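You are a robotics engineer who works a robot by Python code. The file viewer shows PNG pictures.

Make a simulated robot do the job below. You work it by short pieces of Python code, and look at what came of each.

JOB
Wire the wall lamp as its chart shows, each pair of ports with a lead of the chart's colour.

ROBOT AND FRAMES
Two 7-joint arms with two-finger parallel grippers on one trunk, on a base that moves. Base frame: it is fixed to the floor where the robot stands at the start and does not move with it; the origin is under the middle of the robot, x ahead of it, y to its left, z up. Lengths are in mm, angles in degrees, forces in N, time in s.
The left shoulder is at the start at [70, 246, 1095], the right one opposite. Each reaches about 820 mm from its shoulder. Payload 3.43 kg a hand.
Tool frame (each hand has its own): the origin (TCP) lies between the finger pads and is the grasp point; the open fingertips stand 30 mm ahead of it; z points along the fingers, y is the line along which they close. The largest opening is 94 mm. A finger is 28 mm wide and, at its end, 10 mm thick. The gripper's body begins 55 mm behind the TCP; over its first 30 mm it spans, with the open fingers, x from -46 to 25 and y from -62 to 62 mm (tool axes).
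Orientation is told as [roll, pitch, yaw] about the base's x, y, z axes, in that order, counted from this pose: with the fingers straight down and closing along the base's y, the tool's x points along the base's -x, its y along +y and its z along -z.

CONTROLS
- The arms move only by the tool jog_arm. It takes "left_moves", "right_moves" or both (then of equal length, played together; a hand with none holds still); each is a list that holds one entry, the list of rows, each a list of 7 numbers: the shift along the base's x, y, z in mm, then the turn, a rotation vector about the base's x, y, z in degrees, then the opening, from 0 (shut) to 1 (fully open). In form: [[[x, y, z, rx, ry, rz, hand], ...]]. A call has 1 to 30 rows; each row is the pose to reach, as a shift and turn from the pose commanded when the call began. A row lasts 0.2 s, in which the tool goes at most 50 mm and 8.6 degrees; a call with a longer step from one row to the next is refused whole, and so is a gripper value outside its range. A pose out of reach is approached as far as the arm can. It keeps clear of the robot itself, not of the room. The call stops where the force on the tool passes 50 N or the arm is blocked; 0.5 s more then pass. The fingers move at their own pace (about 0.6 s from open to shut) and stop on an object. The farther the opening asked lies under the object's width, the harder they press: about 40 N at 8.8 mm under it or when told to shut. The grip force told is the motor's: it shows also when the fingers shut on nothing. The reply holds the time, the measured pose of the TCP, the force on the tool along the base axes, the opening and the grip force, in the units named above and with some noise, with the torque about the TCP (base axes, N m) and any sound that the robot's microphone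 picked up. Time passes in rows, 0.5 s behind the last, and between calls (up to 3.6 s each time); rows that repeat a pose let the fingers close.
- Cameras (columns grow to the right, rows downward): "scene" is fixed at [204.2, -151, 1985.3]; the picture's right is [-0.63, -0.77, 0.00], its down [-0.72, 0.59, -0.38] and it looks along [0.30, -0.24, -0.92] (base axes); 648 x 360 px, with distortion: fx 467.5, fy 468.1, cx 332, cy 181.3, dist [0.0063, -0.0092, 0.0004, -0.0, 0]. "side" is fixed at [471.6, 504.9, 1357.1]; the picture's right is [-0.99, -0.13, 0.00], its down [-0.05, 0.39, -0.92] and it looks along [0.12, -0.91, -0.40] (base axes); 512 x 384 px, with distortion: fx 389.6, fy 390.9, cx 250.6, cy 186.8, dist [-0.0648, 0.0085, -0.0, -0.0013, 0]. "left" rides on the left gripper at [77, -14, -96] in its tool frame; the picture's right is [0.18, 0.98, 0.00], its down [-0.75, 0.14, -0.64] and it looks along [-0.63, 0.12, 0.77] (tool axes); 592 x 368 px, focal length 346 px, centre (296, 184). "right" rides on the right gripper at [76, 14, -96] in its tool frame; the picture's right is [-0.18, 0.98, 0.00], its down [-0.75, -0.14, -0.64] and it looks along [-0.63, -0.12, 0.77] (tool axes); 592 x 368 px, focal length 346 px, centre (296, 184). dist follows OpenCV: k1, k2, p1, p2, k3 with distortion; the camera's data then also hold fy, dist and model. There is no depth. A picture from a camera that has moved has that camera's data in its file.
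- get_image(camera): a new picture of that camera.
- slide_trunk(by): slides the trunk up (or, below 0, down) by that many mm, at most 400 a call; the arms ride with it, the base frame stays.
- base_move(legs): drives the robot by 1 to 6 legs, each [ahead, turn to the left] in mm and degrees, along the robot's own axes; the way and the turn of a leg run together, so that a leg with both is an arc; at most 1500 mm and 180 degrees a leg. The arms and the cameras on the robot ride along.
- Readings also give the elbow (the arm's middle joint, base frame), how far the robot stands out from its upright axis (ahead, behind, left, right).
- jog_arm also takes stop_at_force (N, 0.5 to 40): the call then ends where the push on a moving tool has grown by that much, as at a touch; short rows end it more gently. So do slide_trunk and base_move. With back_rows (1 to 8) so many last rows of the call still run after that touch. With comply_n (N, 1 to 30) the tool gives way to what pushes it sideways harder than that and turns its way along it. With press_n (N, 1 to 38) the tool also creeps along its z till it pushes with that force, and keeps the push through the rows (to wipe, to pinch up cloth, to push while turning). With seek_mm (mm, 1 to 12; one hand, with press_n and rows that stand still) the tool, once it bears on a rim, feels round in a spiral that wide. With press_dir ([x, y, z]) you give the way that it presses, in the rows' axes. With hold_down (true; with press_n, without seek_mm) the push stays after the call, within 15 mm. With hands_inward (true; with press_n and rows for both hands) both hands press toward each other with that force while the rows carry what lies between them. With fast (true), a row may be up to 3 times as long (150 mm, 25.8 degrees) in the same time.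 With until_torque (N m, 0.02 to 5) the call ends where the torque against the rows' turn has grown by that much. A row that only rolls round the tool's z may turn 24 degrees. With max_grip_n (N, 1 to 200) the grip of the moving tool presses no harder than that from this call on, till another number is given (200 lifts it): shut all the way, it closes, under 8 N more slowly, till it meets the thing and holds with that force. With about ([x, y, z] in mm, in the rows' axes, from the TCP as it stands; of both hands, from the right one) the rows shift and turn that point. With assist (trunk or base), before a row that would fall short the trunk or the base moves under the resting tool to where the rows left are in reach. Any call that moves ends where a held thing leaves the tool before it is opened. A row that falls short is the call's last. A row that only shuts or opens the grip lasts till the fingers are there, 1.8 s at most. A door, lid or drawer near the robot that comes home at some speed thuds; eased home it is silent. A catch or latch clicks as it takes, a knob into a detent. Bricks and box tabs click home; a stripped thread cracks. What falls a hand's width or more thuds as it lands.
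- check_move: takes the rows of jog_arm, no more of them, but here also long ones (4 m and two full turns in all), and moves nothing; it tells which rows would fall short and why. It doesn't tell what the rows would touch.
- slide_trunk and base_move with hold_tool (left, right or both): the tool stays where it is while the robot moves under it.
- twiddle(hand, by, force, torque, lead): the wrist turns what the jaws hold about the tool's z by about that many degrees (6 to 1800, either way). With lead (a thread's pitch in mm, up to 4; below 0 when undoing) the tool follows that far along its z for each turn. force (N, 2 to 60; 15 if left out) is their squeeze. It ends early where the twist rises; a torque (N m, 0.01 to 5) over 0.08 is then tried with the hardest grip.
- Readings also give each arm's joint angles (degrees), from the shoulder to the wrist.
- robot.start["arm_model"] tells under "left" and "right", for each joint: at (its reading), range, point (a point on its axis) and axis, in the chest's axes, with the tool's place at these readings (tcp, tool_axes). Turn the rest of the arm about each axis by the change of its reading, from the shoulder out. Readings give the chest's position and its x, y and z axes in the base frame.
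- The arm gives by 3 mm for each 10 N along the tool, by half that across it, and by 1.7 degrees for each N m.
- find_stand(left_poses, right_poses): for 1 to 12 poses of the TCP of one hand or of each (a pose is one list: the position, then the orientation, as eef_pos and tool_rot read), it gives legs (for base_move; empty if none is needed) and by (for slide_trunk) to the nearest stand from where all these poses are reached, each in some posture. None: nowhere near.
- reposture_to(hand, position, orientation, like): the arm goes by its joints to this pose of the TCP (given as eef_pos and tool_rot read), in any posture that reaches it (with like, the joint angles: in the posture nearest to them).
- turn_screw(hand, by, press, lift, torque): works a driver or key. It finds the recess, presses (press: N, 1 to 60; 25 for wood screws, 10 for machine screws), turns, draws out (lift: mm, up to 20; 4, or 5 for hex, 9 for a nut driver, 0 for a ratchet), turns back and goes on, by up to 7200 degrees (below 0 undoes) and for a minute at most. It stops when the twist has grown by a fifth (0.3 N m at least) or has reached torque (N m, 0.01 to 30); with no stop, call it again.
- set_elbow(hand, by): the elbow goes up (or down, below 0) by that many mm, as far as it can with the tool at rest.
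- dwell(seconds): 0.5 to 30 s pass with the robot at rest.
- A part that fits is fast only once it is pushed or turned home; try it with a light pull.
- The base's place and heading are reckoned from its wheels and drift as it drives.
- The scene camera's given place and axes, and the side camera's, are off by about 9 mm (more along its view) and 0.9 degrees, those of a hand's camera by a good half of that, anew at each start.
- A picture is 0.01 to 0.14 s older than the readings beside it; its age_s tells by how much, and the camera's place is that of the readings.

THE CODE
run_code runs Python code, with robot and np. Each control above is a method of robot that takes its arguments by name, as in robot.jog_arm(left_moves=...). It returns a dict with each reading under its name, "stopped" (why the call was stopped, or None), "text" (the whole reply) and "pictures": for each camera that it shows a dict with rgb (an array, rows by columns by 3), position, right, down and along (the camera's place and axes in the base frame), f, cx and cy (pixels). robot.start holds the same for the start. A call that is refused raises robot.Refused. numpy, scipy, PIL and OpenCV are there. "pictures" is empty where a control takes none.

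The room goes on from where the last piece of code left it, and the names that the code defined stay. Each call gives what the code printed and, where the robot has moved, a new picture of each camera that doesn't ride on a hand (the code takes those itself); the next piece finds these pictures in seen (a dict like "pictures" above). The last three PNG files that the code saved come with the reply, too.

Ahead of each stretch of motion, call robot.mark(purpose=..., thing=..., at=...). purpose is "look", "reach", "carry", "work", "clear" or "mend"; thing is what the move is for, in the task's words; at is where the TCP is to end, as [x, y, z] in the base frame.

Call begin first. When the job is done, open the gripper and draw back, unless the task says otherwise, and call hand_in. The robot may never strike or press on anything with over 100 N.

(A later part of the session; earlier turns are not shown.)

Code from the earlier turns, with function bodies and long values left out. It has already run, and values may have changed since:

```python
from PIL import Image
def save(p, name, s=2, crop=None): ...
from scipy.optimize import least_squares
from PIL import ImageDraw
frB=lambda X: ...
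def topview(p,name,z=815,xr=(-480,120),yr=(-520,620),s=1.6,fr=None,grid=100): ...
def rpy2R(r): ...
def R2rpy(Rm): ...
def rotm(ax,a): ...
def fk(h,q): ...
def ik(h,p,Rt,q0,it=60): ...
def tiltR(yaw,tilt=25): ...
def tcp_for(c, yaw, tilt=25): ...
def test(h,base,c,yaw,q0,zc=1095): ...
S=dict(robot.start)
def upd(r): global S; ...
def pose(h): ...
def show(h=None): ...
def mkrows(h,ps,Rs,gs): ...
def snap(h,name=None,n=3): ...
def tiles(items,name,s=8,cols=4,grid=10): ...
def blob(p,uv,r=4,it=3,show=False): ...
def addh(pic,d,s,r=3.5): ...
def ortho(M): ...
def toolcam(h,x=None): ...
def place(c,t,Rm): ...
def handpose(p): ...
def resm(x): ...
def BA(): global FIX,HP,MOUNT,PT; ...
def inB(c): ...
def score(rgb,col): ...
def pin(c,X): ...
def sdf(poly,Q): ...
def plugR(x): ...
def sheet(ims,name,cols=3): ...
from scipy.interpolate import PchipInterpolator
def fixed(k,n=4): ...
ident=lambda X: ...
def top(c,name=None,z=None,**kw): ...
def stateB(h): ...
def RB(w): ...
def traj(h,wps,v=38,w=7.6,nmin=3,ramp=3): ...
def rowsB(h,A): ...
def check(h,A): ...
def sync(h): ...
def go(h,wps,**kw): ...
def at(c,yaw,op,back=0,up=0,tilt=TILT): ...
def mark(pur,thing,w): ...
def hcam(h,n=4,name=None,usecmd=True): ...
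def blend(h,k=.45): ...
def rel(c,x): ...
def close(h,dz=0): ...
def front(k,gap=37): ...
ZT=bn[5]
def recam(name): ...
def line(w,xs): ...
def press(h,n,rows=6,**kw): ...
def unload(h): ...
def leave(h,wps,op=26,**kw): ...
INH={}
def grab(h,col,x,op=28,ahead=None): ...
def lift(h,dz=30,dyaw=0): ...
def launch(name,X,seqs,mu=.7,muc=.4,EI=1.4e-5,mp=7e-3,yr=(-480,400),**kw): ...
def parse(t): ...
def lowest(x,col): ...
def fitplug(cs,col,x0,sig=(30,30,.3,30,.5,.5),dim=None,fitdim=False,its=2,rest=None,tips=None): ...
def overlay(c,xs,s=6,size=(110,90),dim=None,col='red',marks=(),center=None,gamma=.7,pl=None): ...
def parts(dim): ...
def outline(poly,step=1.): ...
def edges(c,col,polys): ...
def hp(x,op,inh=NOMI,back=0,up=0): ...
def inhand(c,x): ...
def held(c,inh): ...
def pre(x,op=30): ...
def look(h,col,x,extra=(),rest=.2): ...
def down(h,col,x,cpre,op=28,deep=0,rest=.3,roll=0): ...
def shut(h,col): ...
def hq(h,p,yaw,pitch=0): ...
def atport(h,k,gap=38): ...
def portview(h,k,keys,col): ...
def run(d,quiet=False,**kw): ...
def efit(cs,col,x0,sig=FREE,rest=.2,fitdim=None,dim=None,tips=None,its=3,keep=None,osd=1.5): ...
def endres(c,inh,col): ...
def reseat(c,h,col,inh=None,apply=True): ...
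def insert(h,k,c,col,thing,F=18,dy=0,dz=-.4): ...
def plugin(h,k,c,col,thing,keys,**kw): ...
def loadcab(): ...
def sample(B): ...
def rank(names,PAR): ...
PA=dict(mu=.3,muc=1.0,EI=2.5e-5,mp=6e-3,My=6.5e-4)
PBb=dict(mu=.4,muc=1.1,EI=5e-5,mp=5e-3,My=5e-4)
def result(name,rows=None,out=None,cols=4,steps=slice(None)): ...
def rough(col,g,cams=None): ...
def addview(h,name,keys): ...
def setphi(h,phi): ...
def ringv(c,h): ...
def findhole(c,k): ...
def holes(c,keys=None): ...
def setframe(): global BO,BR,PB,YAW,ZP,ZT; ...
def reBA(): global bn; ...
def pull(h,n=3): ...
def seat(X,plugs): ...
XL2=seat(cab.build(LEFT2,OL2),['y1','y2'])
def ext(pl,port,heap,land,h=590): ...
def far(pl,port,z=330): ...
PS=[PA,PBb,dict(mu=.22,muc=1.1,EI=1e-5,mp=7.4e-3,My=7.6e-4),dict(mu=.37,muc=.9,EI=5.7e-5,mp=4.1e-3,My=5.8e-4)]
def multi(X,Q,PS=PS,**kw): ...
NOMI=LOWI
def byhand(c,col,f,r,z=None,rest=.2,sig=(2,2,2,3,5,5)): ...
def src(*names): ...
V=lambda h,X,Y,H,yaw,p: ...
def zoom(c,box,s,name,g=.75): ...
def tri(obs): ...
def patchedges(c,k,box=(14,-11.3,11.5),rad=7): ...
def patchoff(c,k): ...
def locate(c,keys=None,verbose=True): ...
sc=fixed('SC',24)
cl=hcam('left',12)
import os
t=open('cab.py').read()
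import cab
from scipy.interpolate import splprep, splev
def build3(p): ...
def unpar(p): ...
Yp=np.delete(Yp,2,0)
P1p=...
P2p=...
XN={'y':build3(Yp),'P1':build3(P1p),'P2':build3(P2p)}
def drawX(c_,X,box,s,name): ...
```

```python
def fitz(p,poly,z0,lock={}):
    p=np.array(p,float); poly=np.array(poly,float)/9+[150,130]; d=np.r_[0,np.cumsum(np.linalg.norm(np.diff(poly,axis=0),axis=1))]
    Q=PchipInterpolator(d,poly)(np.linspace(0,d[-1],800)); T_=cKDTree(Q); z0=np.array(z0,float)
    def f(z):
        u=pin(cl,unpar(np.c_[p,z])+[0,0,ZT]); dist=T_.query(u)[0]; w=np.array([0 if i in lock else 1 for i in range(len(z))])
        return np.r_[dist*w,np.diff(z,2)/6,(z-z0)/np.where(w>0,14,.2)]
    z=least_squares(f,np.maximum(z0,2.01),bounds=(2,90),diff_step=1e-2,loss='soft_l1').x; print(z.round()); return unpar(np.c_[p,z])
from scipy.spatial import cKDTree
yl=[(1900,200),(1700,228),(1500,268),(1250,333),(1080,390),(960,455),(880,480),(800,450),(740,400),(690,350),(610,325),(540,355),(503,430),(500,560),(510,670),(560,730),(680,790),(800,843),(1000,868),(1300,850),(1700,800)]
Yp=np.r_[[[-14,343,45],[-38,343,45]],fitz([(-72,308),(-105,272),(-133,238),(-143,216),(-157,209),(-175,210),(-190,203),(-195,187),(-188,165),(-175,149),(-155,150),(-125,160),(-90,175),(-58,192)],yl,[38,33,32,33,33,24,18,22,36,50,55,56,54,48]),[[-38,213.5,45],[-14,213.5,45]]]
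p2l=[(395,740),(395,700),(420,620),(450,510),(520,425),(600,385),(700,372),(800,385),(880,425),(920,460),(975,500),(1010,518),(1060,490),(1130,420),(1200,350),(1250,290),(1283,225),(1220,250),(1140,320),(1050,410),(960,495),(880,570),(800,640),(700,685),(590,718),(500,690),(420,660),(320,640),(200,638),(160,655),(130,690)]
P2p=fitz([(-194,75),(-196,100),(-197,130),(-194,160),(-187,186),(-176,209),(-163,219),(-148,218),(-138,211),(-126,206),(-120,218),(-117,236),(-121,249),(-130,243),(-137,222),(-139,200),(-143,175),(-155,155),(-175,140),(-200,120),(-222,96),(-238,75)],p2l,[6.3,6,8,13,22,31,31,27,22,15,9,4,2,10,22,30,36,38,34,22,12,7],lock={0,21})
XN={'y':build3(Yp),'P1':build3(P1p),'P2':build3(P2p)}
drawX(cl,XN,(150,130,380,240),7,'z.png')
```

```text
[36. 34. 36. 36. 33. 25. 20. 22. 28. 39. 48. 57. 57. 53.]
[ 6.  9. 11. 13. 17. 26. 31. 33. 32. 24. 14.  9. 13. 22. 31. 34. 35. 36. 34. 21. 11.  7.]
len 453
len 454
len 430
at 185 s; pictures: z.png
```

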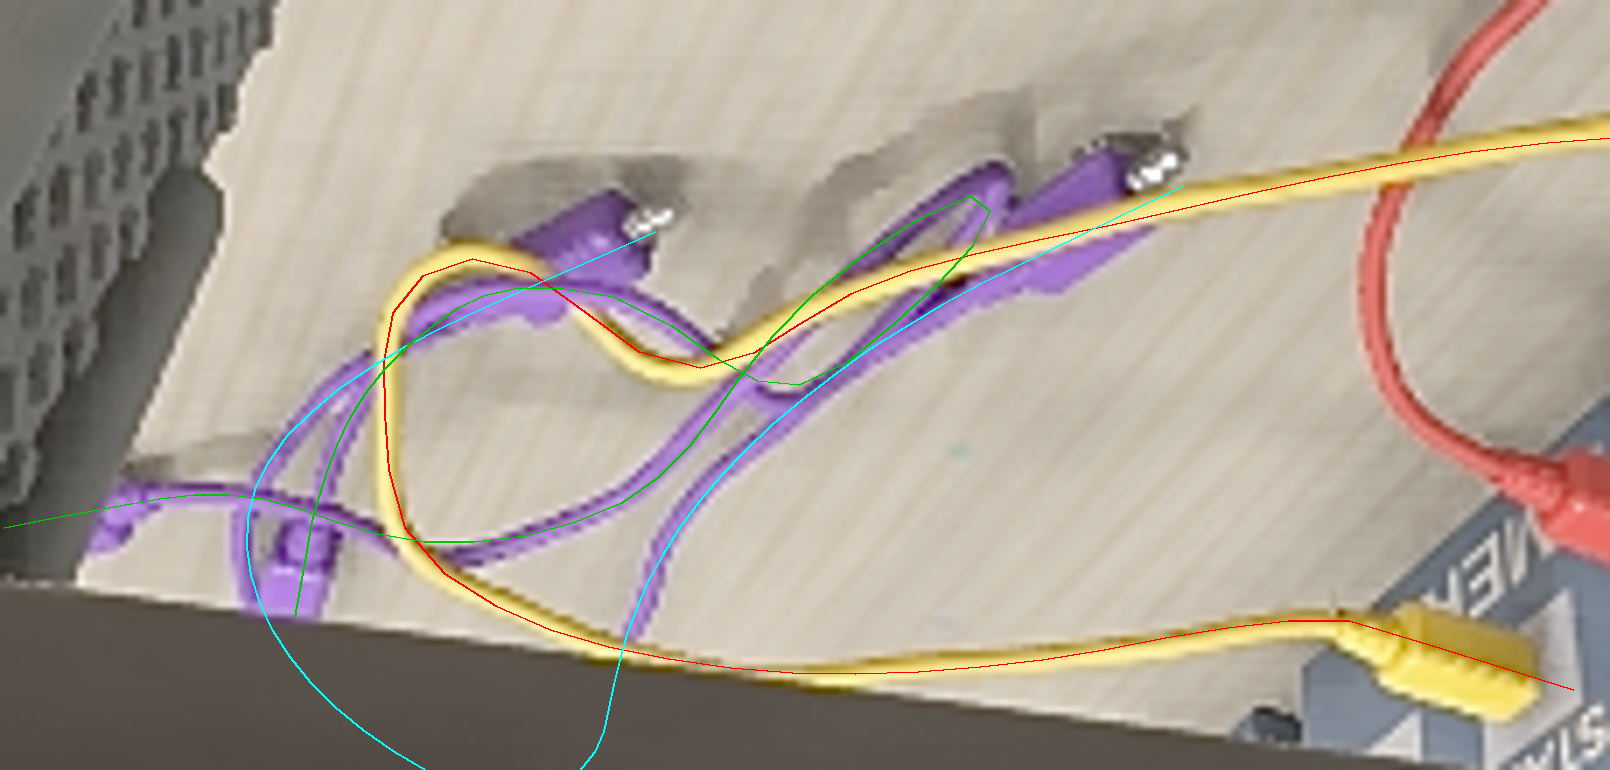

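```python
P2p=unpar([(-194,75,6.3),(-196,100,8),(-197,130,10),(-194,160,13),(-187,186,21),(-176,209,30),(-163,220,31),(-148,219,27),(-138,211,21),(-126,205,17),(-119,218,10),(-117,238,5),(-122,254,3),(-131,246,14),(-137,224,26),(-139,200,32),(-143,175,35),(-155,155,36),(-175,140,33),(-200,120,21),(-222,96,11),(-238,75,7)])
XN={'y':build3(Yp),'P1':build3(P1p),'P2':build3(P2p)}
park=[(-270,170,500,30),(-270,60,380,20),(-220,-30,240,10)]
Q=[[('P2b','d1',[(-235,50,170,20),(-220,-10,400,35),(-220,-20,630,45)]+park)],
   [('P2b','d1',[(-225,110,180,20),(-195,170,420,40),(-185,200,660,45)]+park)],
   [('P2b','d1',[(-235,140,170,20),(-220,290,400,35),(-220,380,620,45)]+park)],
   [('P2b','d1',[(-290,110,160,20),(-330,170,390,35),(-330,220,620,45)]+park)]]
multi(XN,Q,fixed=['y1','y2'],yr=(-150,420),sc=.7)
ia,la,sa=result('a'); ib,lb,sb=result('b')
sheet([I[2*q+p][0] for q in range(4) for I in(ia,ib) for p in range(2)],'s.png',4)
```

```text
len 453
len 454
len 445
71 
a done
0 P2b>d1[T1.2 c28 z6]
1 P2b>d1[T1.3 c21 z6]
2 P2b>d1[T1.1 c28 z6]
3 P2b>d1[T1.0 c21 z6]
4 P2b>d1[T1.2 c28 z6]
5 P2b>d1[T0.8 c21 z6]
6 P2b>d1[T1.3 c28 z6]
7 P2b>d1[T1.0 c21 z6]
b done
0 P2b>d1[T1.3 c33 z6]
1 P2b>d1[T1.0 c21 z6]
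2 P2b>d1[T1.2 c33 z6]
3 P2b>d1[T1.0 c21 z6]
4 P2b>d1[T1.2 c33 z6]
5 P2b>d1[T0.9 c21 z6]
6 P2b>d1[T1.7 c33 z6]
7 P2b>d1[T0.6 c21 z6]
at 185 s; pictures: s.png
```

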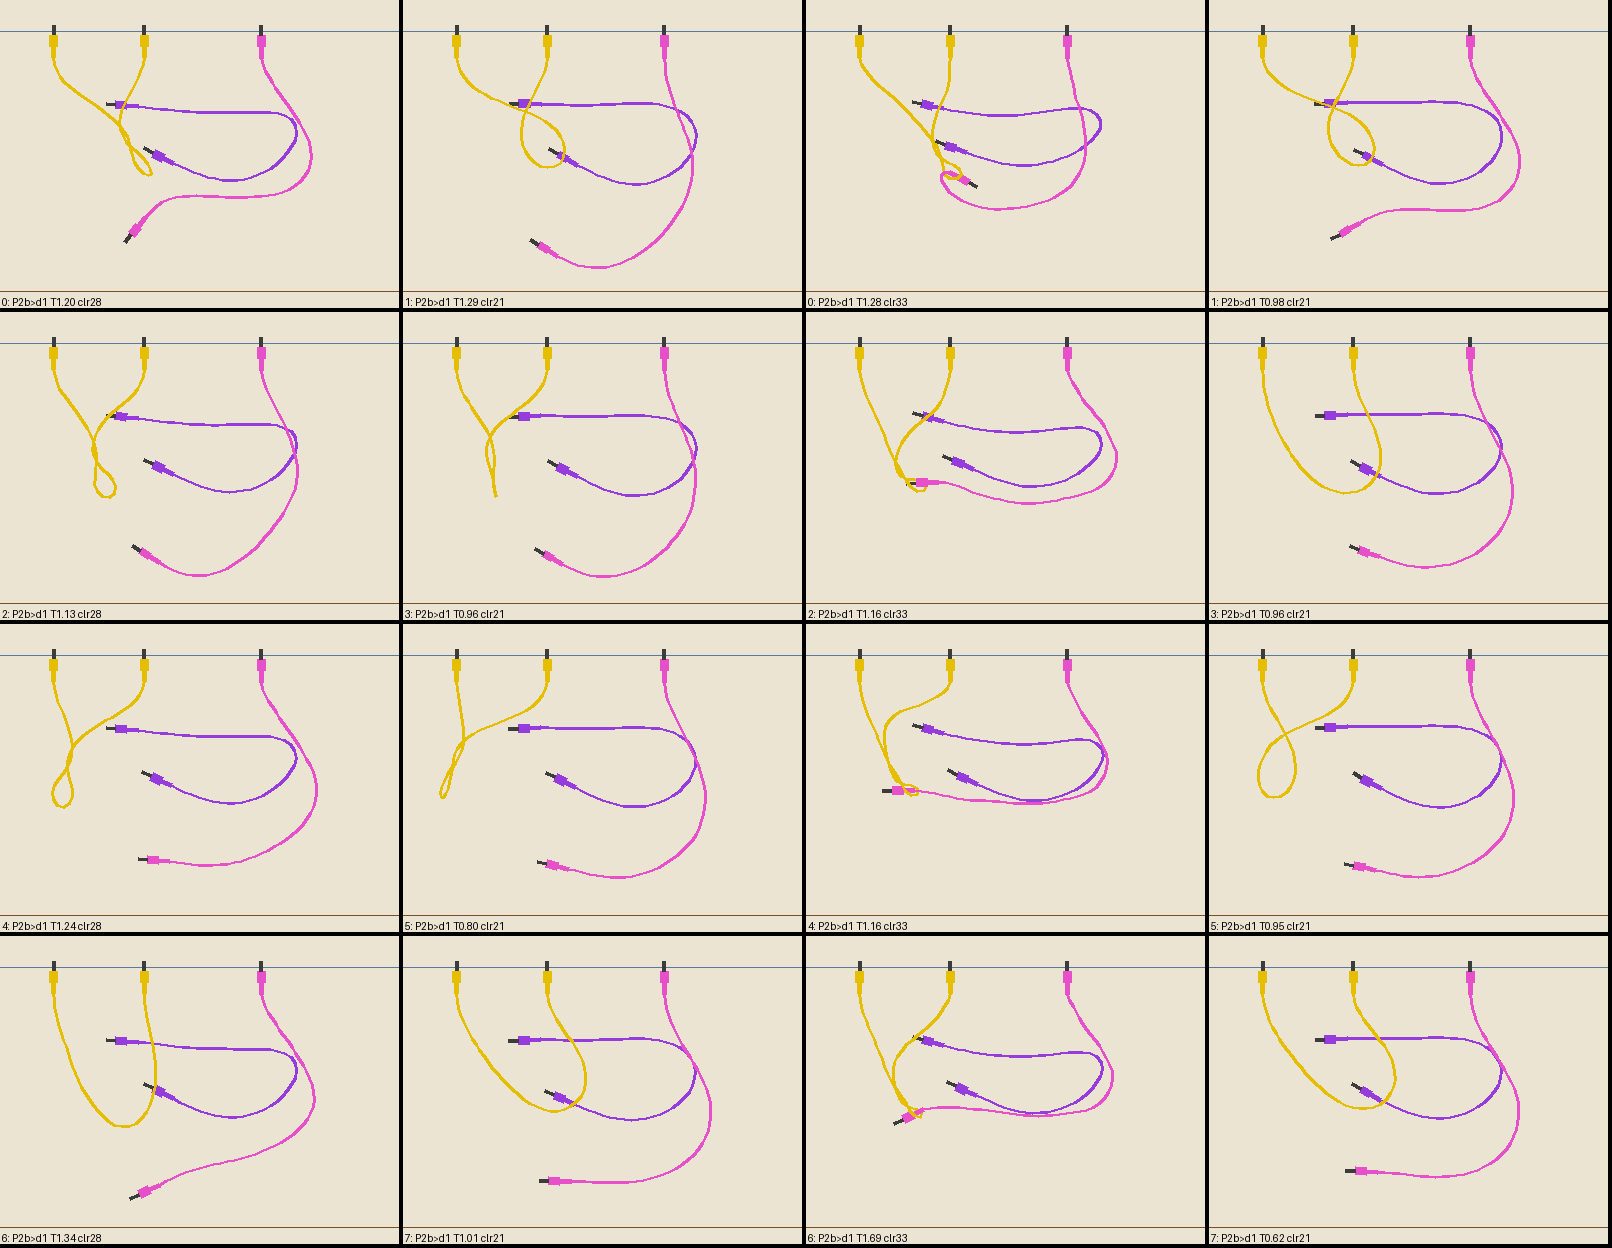

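```python
x=rough('purple',(-238,75,-125),[sc]); xq2=x.copy()
L='left'; Rr_='right'
w=pre(x); print(w.round(0))
AL=traj(L,[[-205,230,990,-100,18,0,45],w]); check(L,AL)
INH[L]=NOMI.copy()
g=hp(x,28)
Wl=[g,g+[0,0,25,0,0,0,0],V(L,-240,140,170,-140,10),V(L,-230,290,400,-140,25),V(L,-225,380,660,-130,35)]
Wl2=[V(L,-265,190,520,-90,25),V(L,-265,70,390,-55,15),V(L,-215,-10,240,-25,5),V(L,-110,25,120,-5,0),atport(L,'d1')]
check(L,traj(L,[[-205,230,990,-100,18,0,45],w]+Wl)); check(L,traj(L,[[-205,230,990,-100,18,0,45],w]+Wl+Wl2))
print(S['left_joint_angles'] if 'left_joint_angles' in S else [k for k in S])
```

```text
rough [-237.94   76.99  824.75 -126.89    0.     -0.  ] 0.16
[-224.   95.  907. -127.   20.    0.   30.]
12 every row is in reach
30 left hand would fall short: row 23, 24, 25, 26, 27, 28, 29, 30 (row 23: joint 6 at its end (1 is at the shoulder); short by 21.0 mm and 1.0 degrees; no clear posture reaches the last pose from here; it does with the base 300.0 mm ahead and 0.0 to the left and the trunk moved by 150.0; with assist the robot looks for a place from which the rows are in reach)
30 left hand would fall short: row 14, 15, 16, 17, 18, 19 (row 14: joint 6 at its end (1 is at the shoulder); short by 32.0 mm and 1.0 degrees; another posture of the arm reaches the last pose; with assist the robot looks for a place from which the rows are in reach)
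['stopped', 'text', 'clock', 'left_eef_pos', 'left_tool_rot', 'left_contact_force', 'left_ft_torque', 'left_opening', 'left_finger_force', 'left_joint angles', 'left_elbow', 'right_eef_pos', 'right_tool_rot', 'right_contact_force', 'right_ft_torque', 'right_opening', 'right_finger_force', 'right_joint angles', 'right_elbow', 'trunk travel left (down, up)', 'robot x, y, heading', 'stands out', 'chest position', 'chest axes', 'pictures', 'arm_model', "left joints allow a turn about the tool's z of", 'stopped in row 6 (left hand)', 'left_mean force', 'right_mean force', 'stopped in row 13 (left hand)', 'heard', 'stopped in row 14 (left hand)', 'stopped in row 16 (left hand)', "right joints allow a turn about the tool's z of", 'stopped in row 14 (right hand)', 'stopped in row 16 (right hand)']
at 185 s; pictures: scene, side
```

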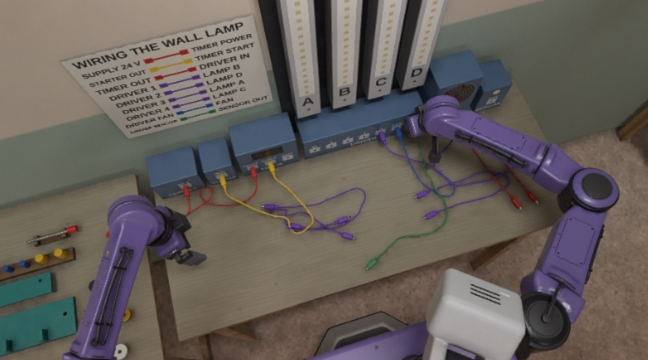

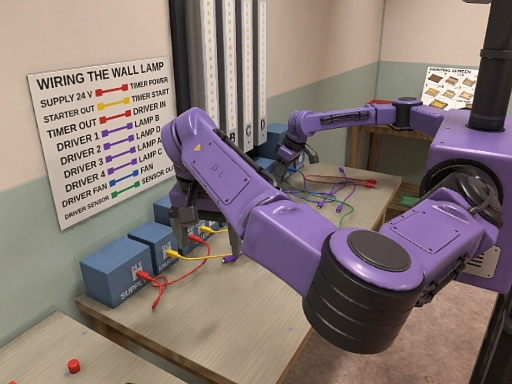

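```python
for ys,ps in [((-105,-60,-35),(8,22,38)),((-95,-45,-20),(8,25,42))]:
    Wl=[g,g+[0,0,25,0,0,0,0],V(L,-240,140,170,ys[0],ps[0]),V(L,-230,290,400,ys[1],ps[1]),V(L,-225,380,660,ys[2],ps[2])]
    Wl2=[V(L,-262,170,530,-40,32),V(L,-262,60,400,-35,18),V(L,-215,-15,240,-22,5),V(L,-110,20,120,-6,0),atport(L,'d1')]
    check(L,traj(L,[[-205,230,990,-100,18,0,45],w]+Wl)); check(L,traj(L,[[-205,230,990,-100,18,0,45],w]+Wl+Wl2))
AR=leave(Rr_,[[-190,-270,1020,30,18,0,30]]); check(Rr_,AR)
```

```text
30 every row is in reach
30 every row is in reach
30 every row is in reach
30 every row is in reach
10 every row is in reach
at 185 s; pictures: scene, side
```

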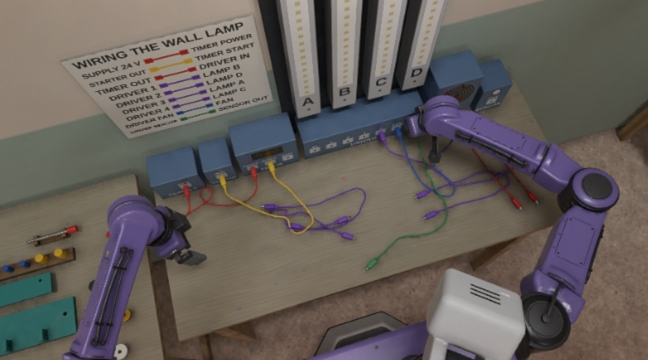

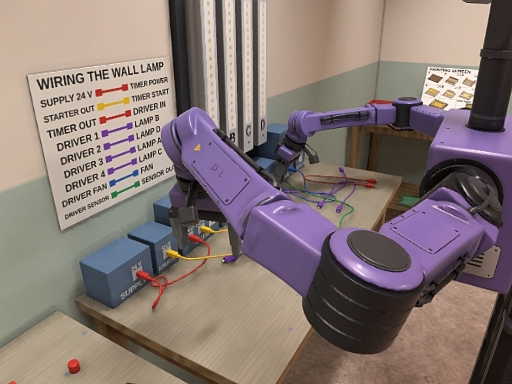

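```python
unload(Rr_); AR=leave(Rr_,[[-190,-270,1020,30,18,0,30]])
AL=traj(L,[[-205,230,990,-100,18,0,45],w]); AL=np.r_[[stateB(L)],AL]
mark('reach','purple lead',w); r=run({L:AL,Rr_:AR}); blend(L); blend(Rr_)
h=L; cpre,x=look(h,'purple',xq2); cr=hcam(Rr_); save(cr,'right.png',2)
```

```text
left err [ 0.9  1.1 -1.6] [0.1 0.3 0.1]
left B [-223.6   96.1  905.5] rpyB [  -0.3  -20.1 -126.7] F(B) [-0.  -0.7  0.4] open 30.6 grip 0.1 q [102, 32, 75, 107, -42, -80, -36]
t 188.9 stopped None
right err [-1.1 -0.3  0.5] [-0.2 -0.  -0.1]
right B [-191.1 -270.3 1020.5] rpyB [ -0.2 -17.9  30. ] F(B) [ 0.5 -0.5  0.2] open 29.8 grip 0.1 q [103, 87, 95, 120, -49, -106, 38]
t 188.9 stopped None
plug [-240.77   74.57  825.57 -124.9    -3.89   -2.62] rms 0.17 sd [0.13 0.22 0.31 0.26 1.35 1.44] n [128, 26]
at 189 s; pictures: scene, side, left.png, t.png, right.png
```

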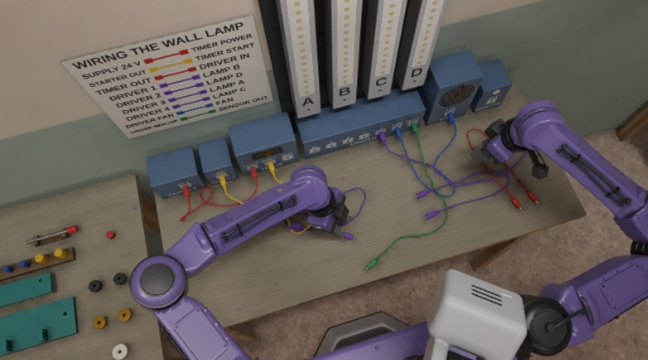

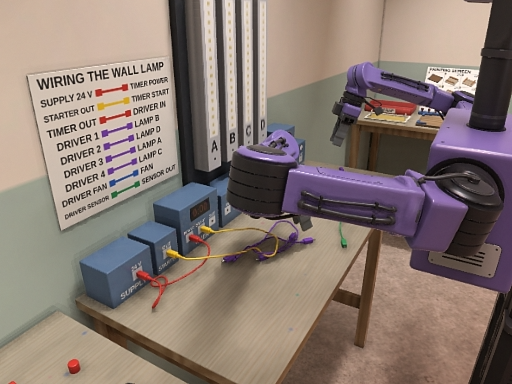

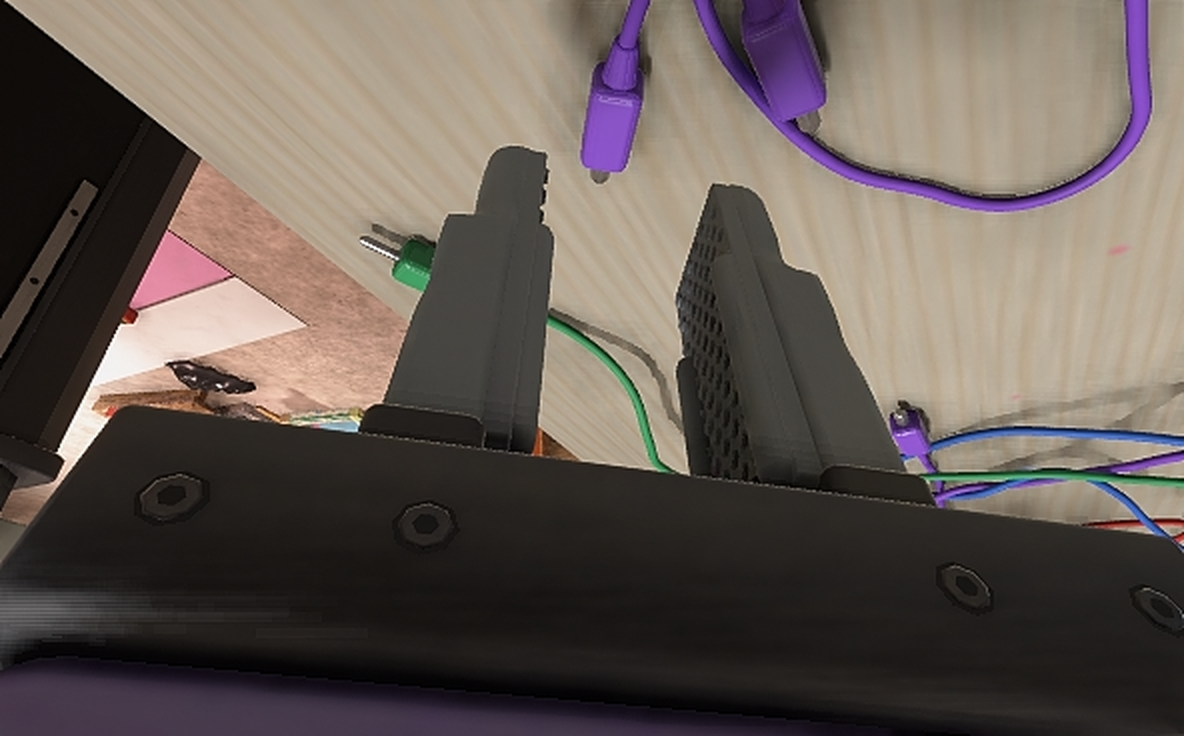

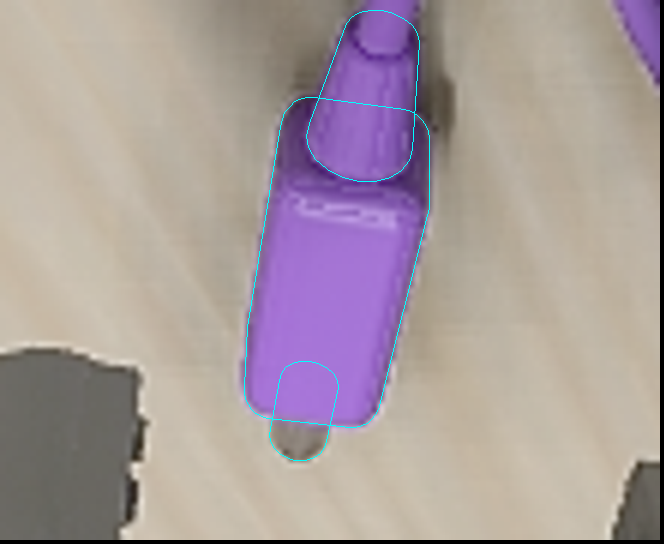

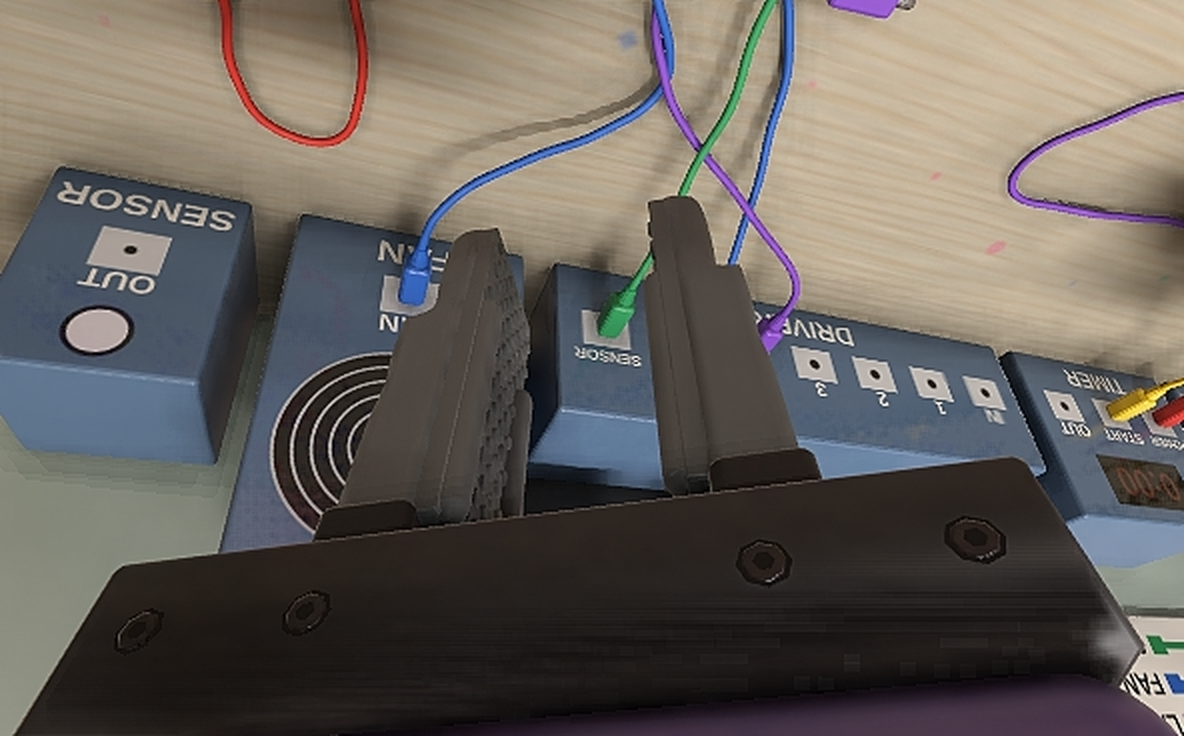

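```python
x[5]=0; c,x2=down(h,'purple',x,cpre,op=23)
ih,dy,da=inhand(c,x2)
if abs(ih[0]+3)<2 and abs(ih[1]-30.2)<2 and abs(dy)<3.5: print(shut(h,'purple'))
else: sheet([down.im],'g.png')
```

```text
plug [-241.18   73.61  825.01 -124.71   -1.68   -1.32] rms 0.36 sd [0.16 0.33 0.36 0.19 0.92 0.93] offs [-0.07 -1.03] | in hand [-1.71 31.2  17.78] side -0.4 skew 0.4 F [0.4, 0.7, 0.7] None
opening 11.7 39.8
True
at 192 s; pictures: scene, side, g.png
```

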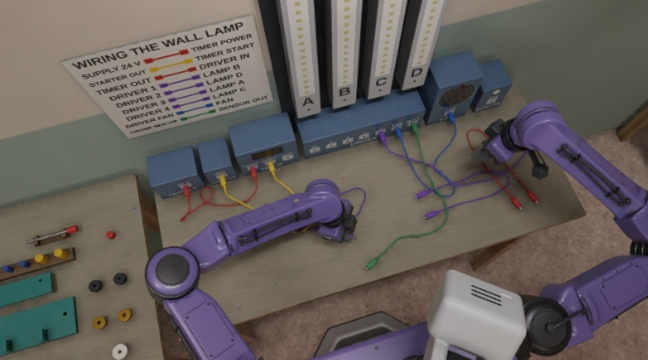

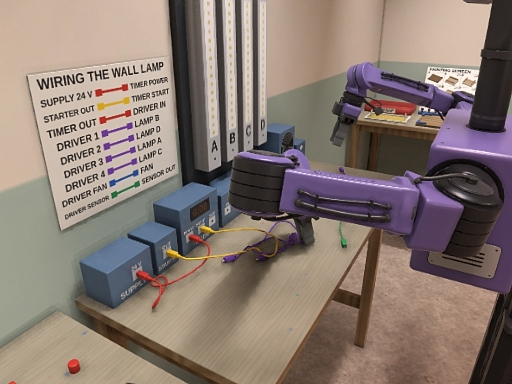

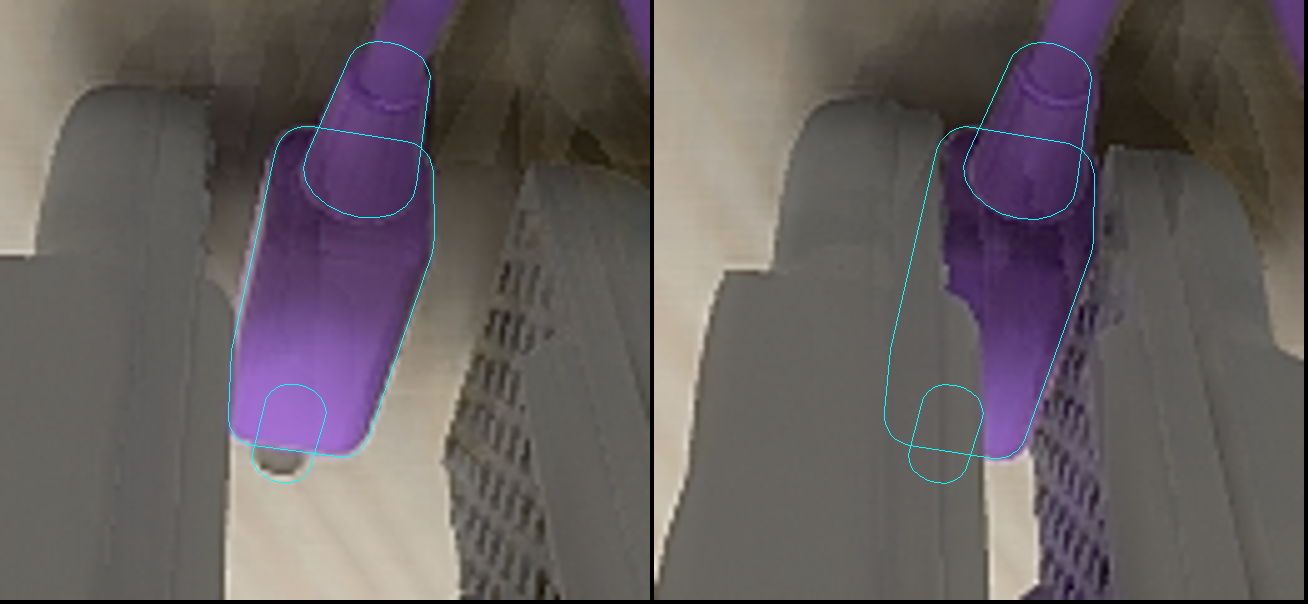

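```python
cgrip=c
mark('carry','purple lead',atport(h,'d1'))
r=go(h,[lift(h,25),V(h,-240,140,170,-103,8),V(h,-230,290,400,-57,22)],v=27); blend(h)
sd=fixed('SD'); zoom(sd,(120,60,400,330),5,'side.png'); cr=hcam(Rr_); save(cr,'right.png',2)
```

```text
left err [-1.8  0.8 -0.3] [0.1 0.2 0.2]
left B [-243.4  308.7 1241.2] rpyB [ -0.1 -39.6 -56.7] F(B) [-0.1 -0.9 -0.5] open 11.7 grip 39.8 q [145, 74, 83, 112, -17, -103, 25]
t 196.5 stopped None
at 197 s; pictures: scene, side, side.png, right.png
```

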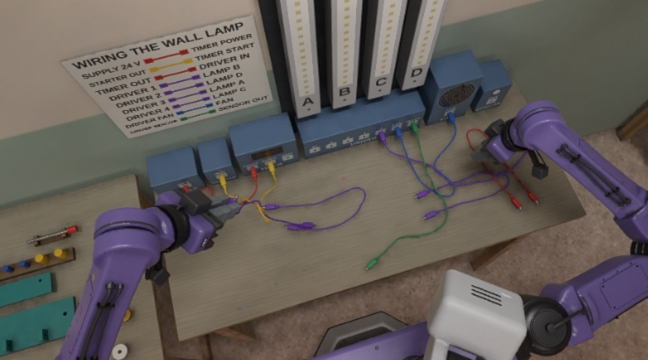

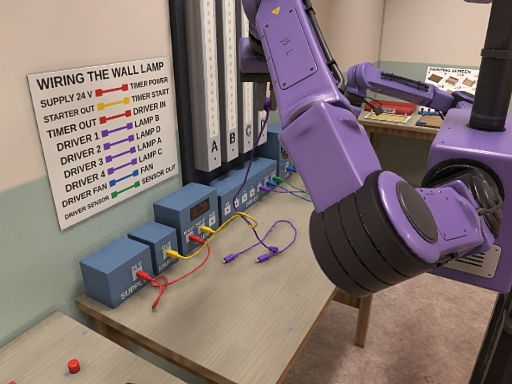

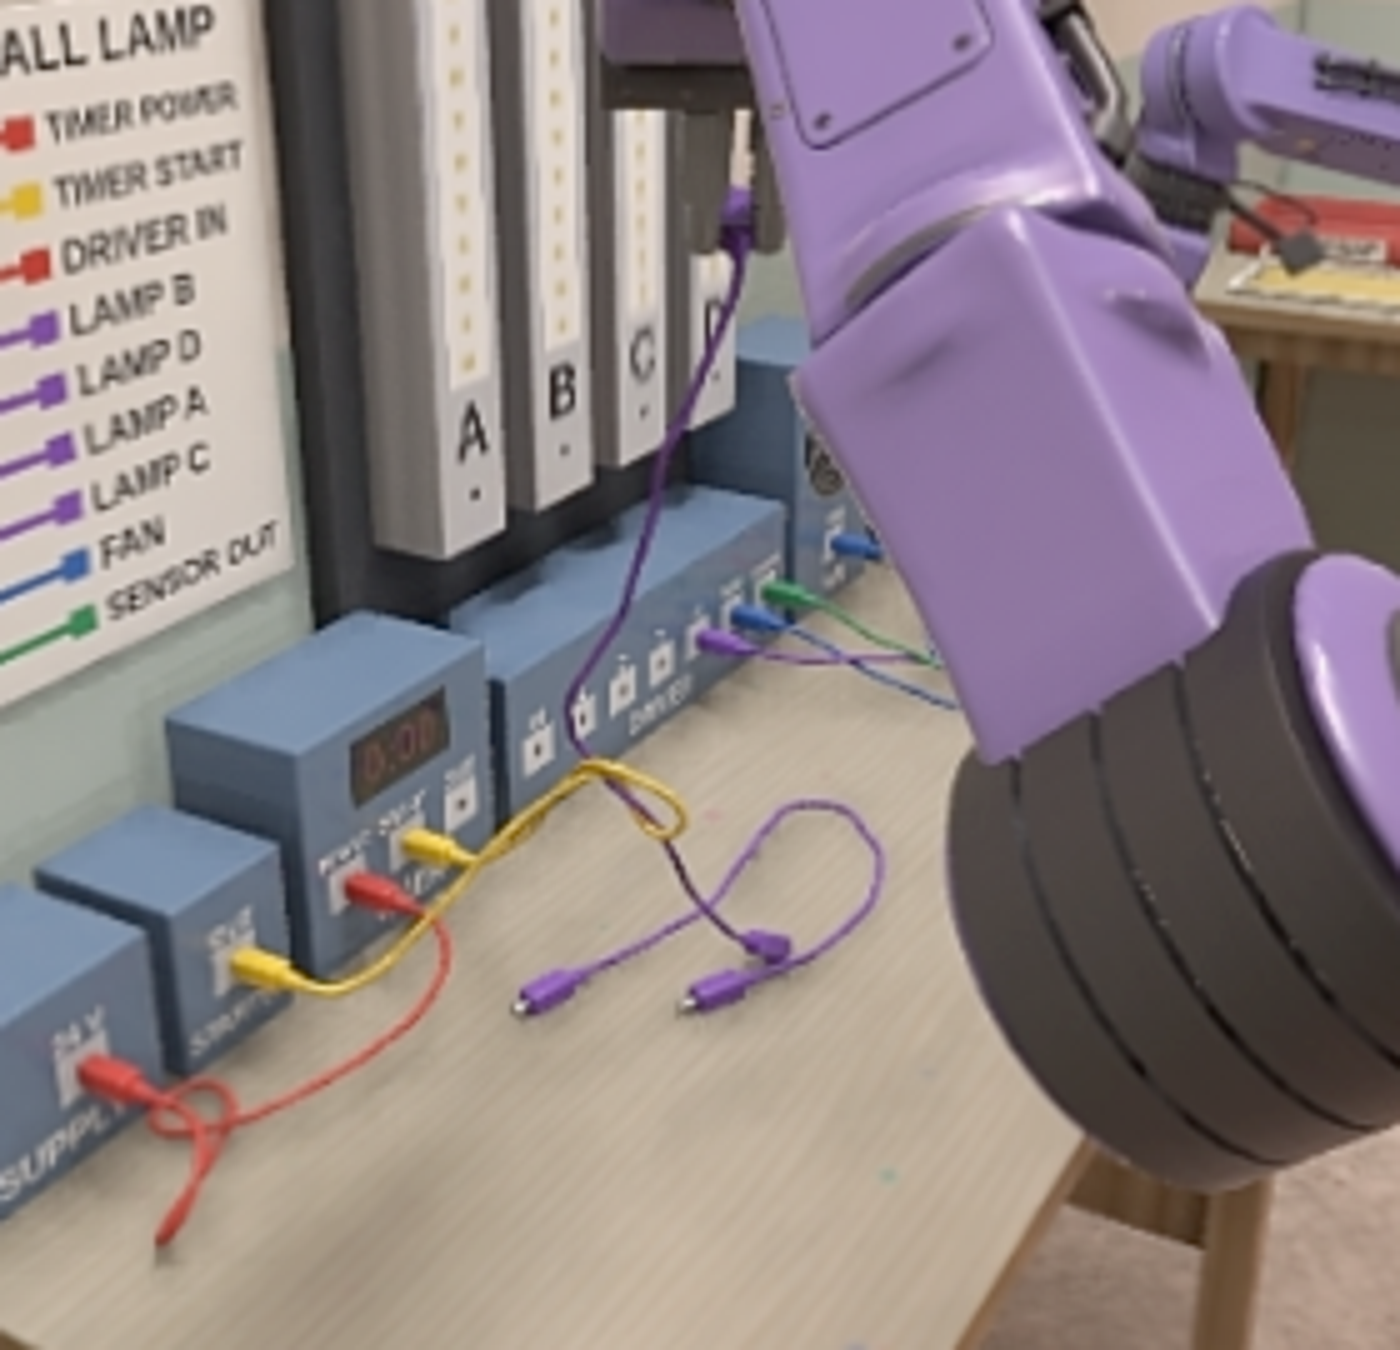

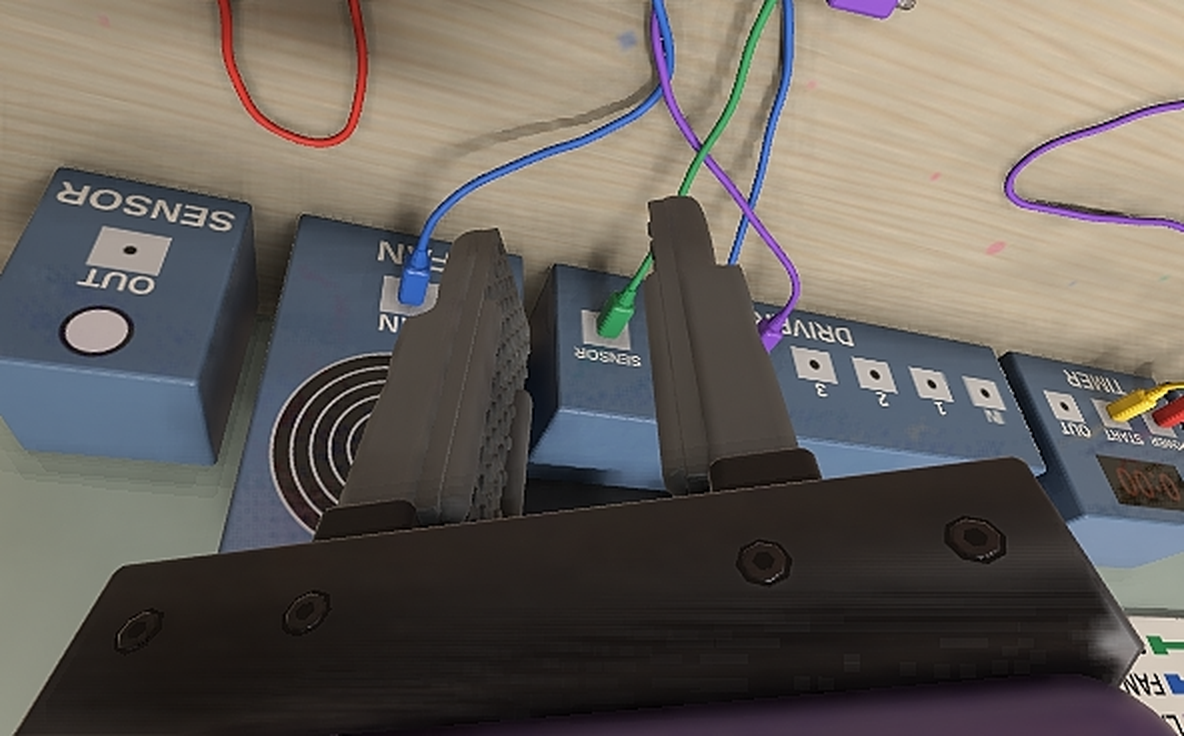

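```python
Wn=[V(h,-228,345,530,-44,31),V(h,-222,385,660,-33,38)]; A=traj(h,Wn,v=12,ramp=1); check(h,A)
r=run({h:A},stop_at_force=4); blend(h)
sd=fixed('SD',1); zoom(sd,(120,0,400,330),4,'side.png')
```

```text
23 every row is in reach
left err [   1.2  -44.1 -142.1] [  5.2   6.2 -12.4]
left B [-243.2  355.5 1352.7] rpyB [  0.1 -47.7 -45.5] F(B) [ 1.5 -0.5 -2.1] open 11.7 grip 39.7 q [155, 69, 83, 96, -14, -111, 35]
t 202.2 stopped stopped in row 11 (left hand): the force on the tool changed by as much as was asked; the commanded pose now lies on the row's line, as far along as the tool got
["stopped in row 11 (left hand): the force on the tool changed by as much as was asked; the commanded pose now lies on the row's line, as far along as the tool got"]
at 202 s; pictures: scene, side, side.png
```

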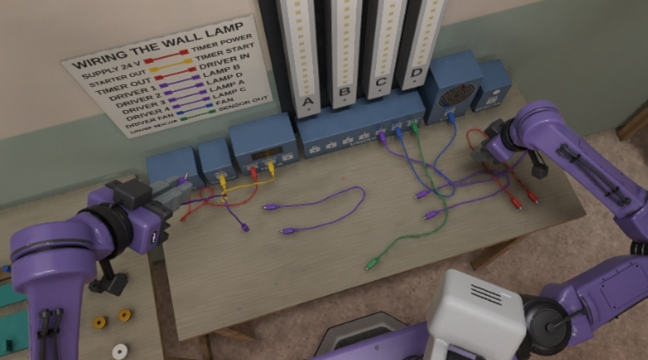

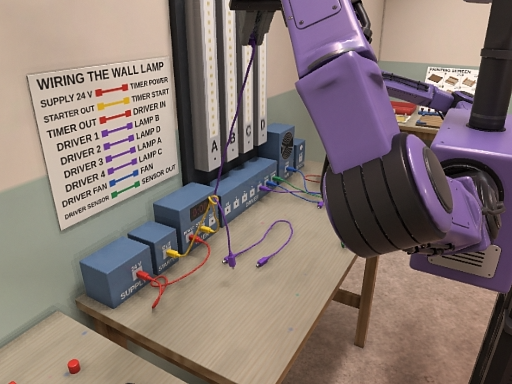

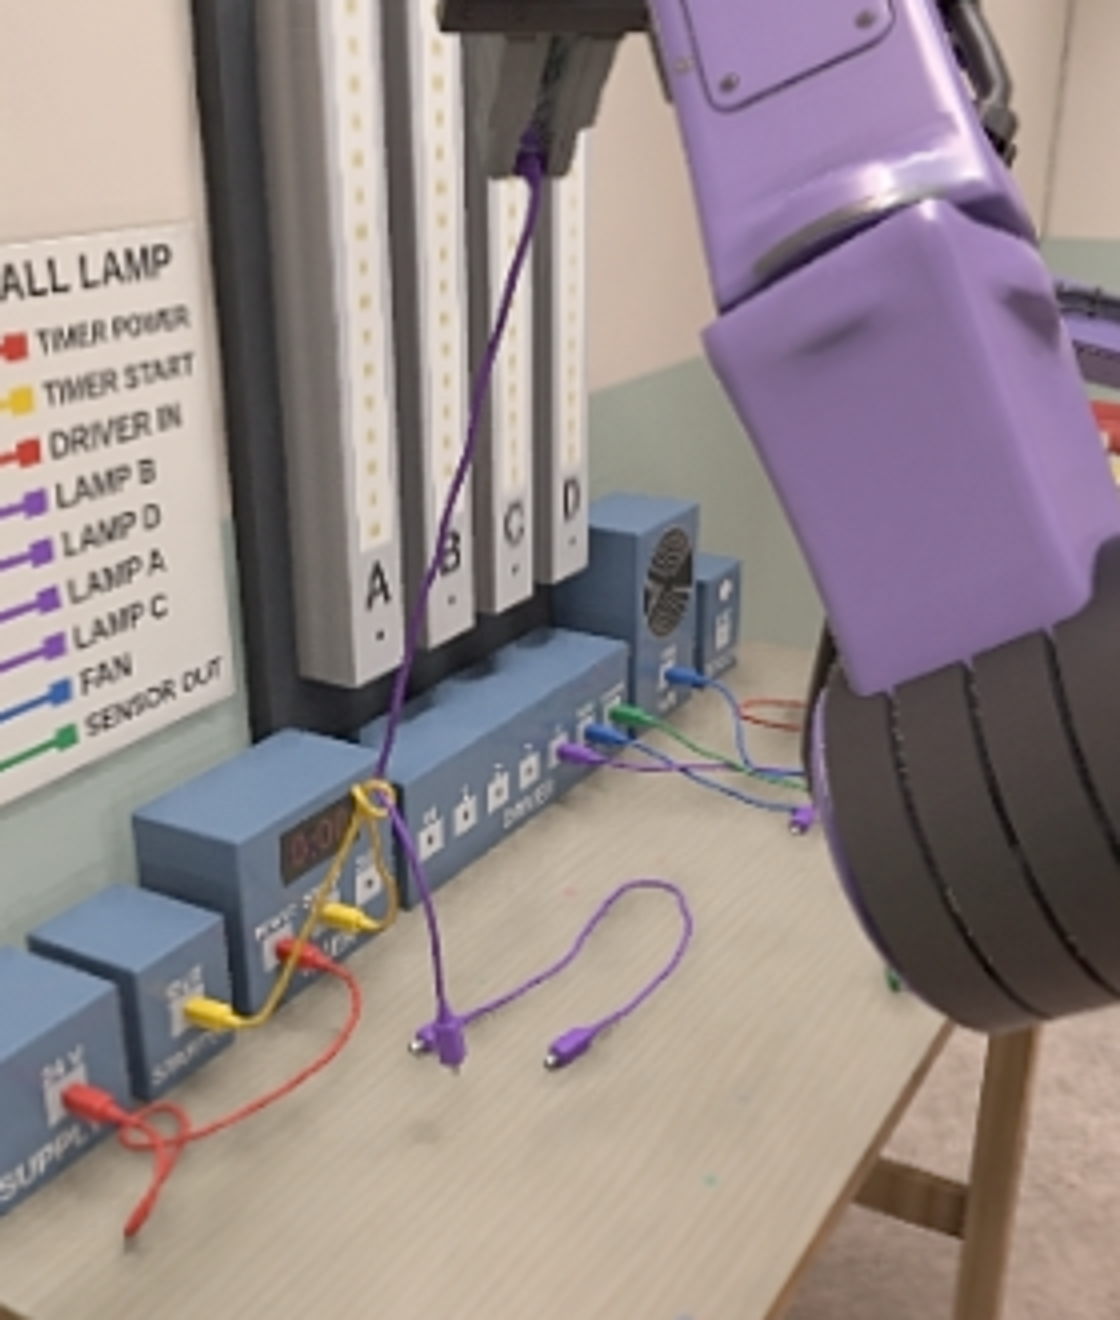

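```python
sd=fixed('SD',20); zoom(sd,(190,175,245,250),18,'side.png',g=.8); sc=fixed('SC',16); zoom(sc,(180,165,290,245),13,'z.png')
print(S['left_contact_force'])
```

```text
[1.2, -1.0, -2.1]
at 203 s; pictures: side.png, z.png
```

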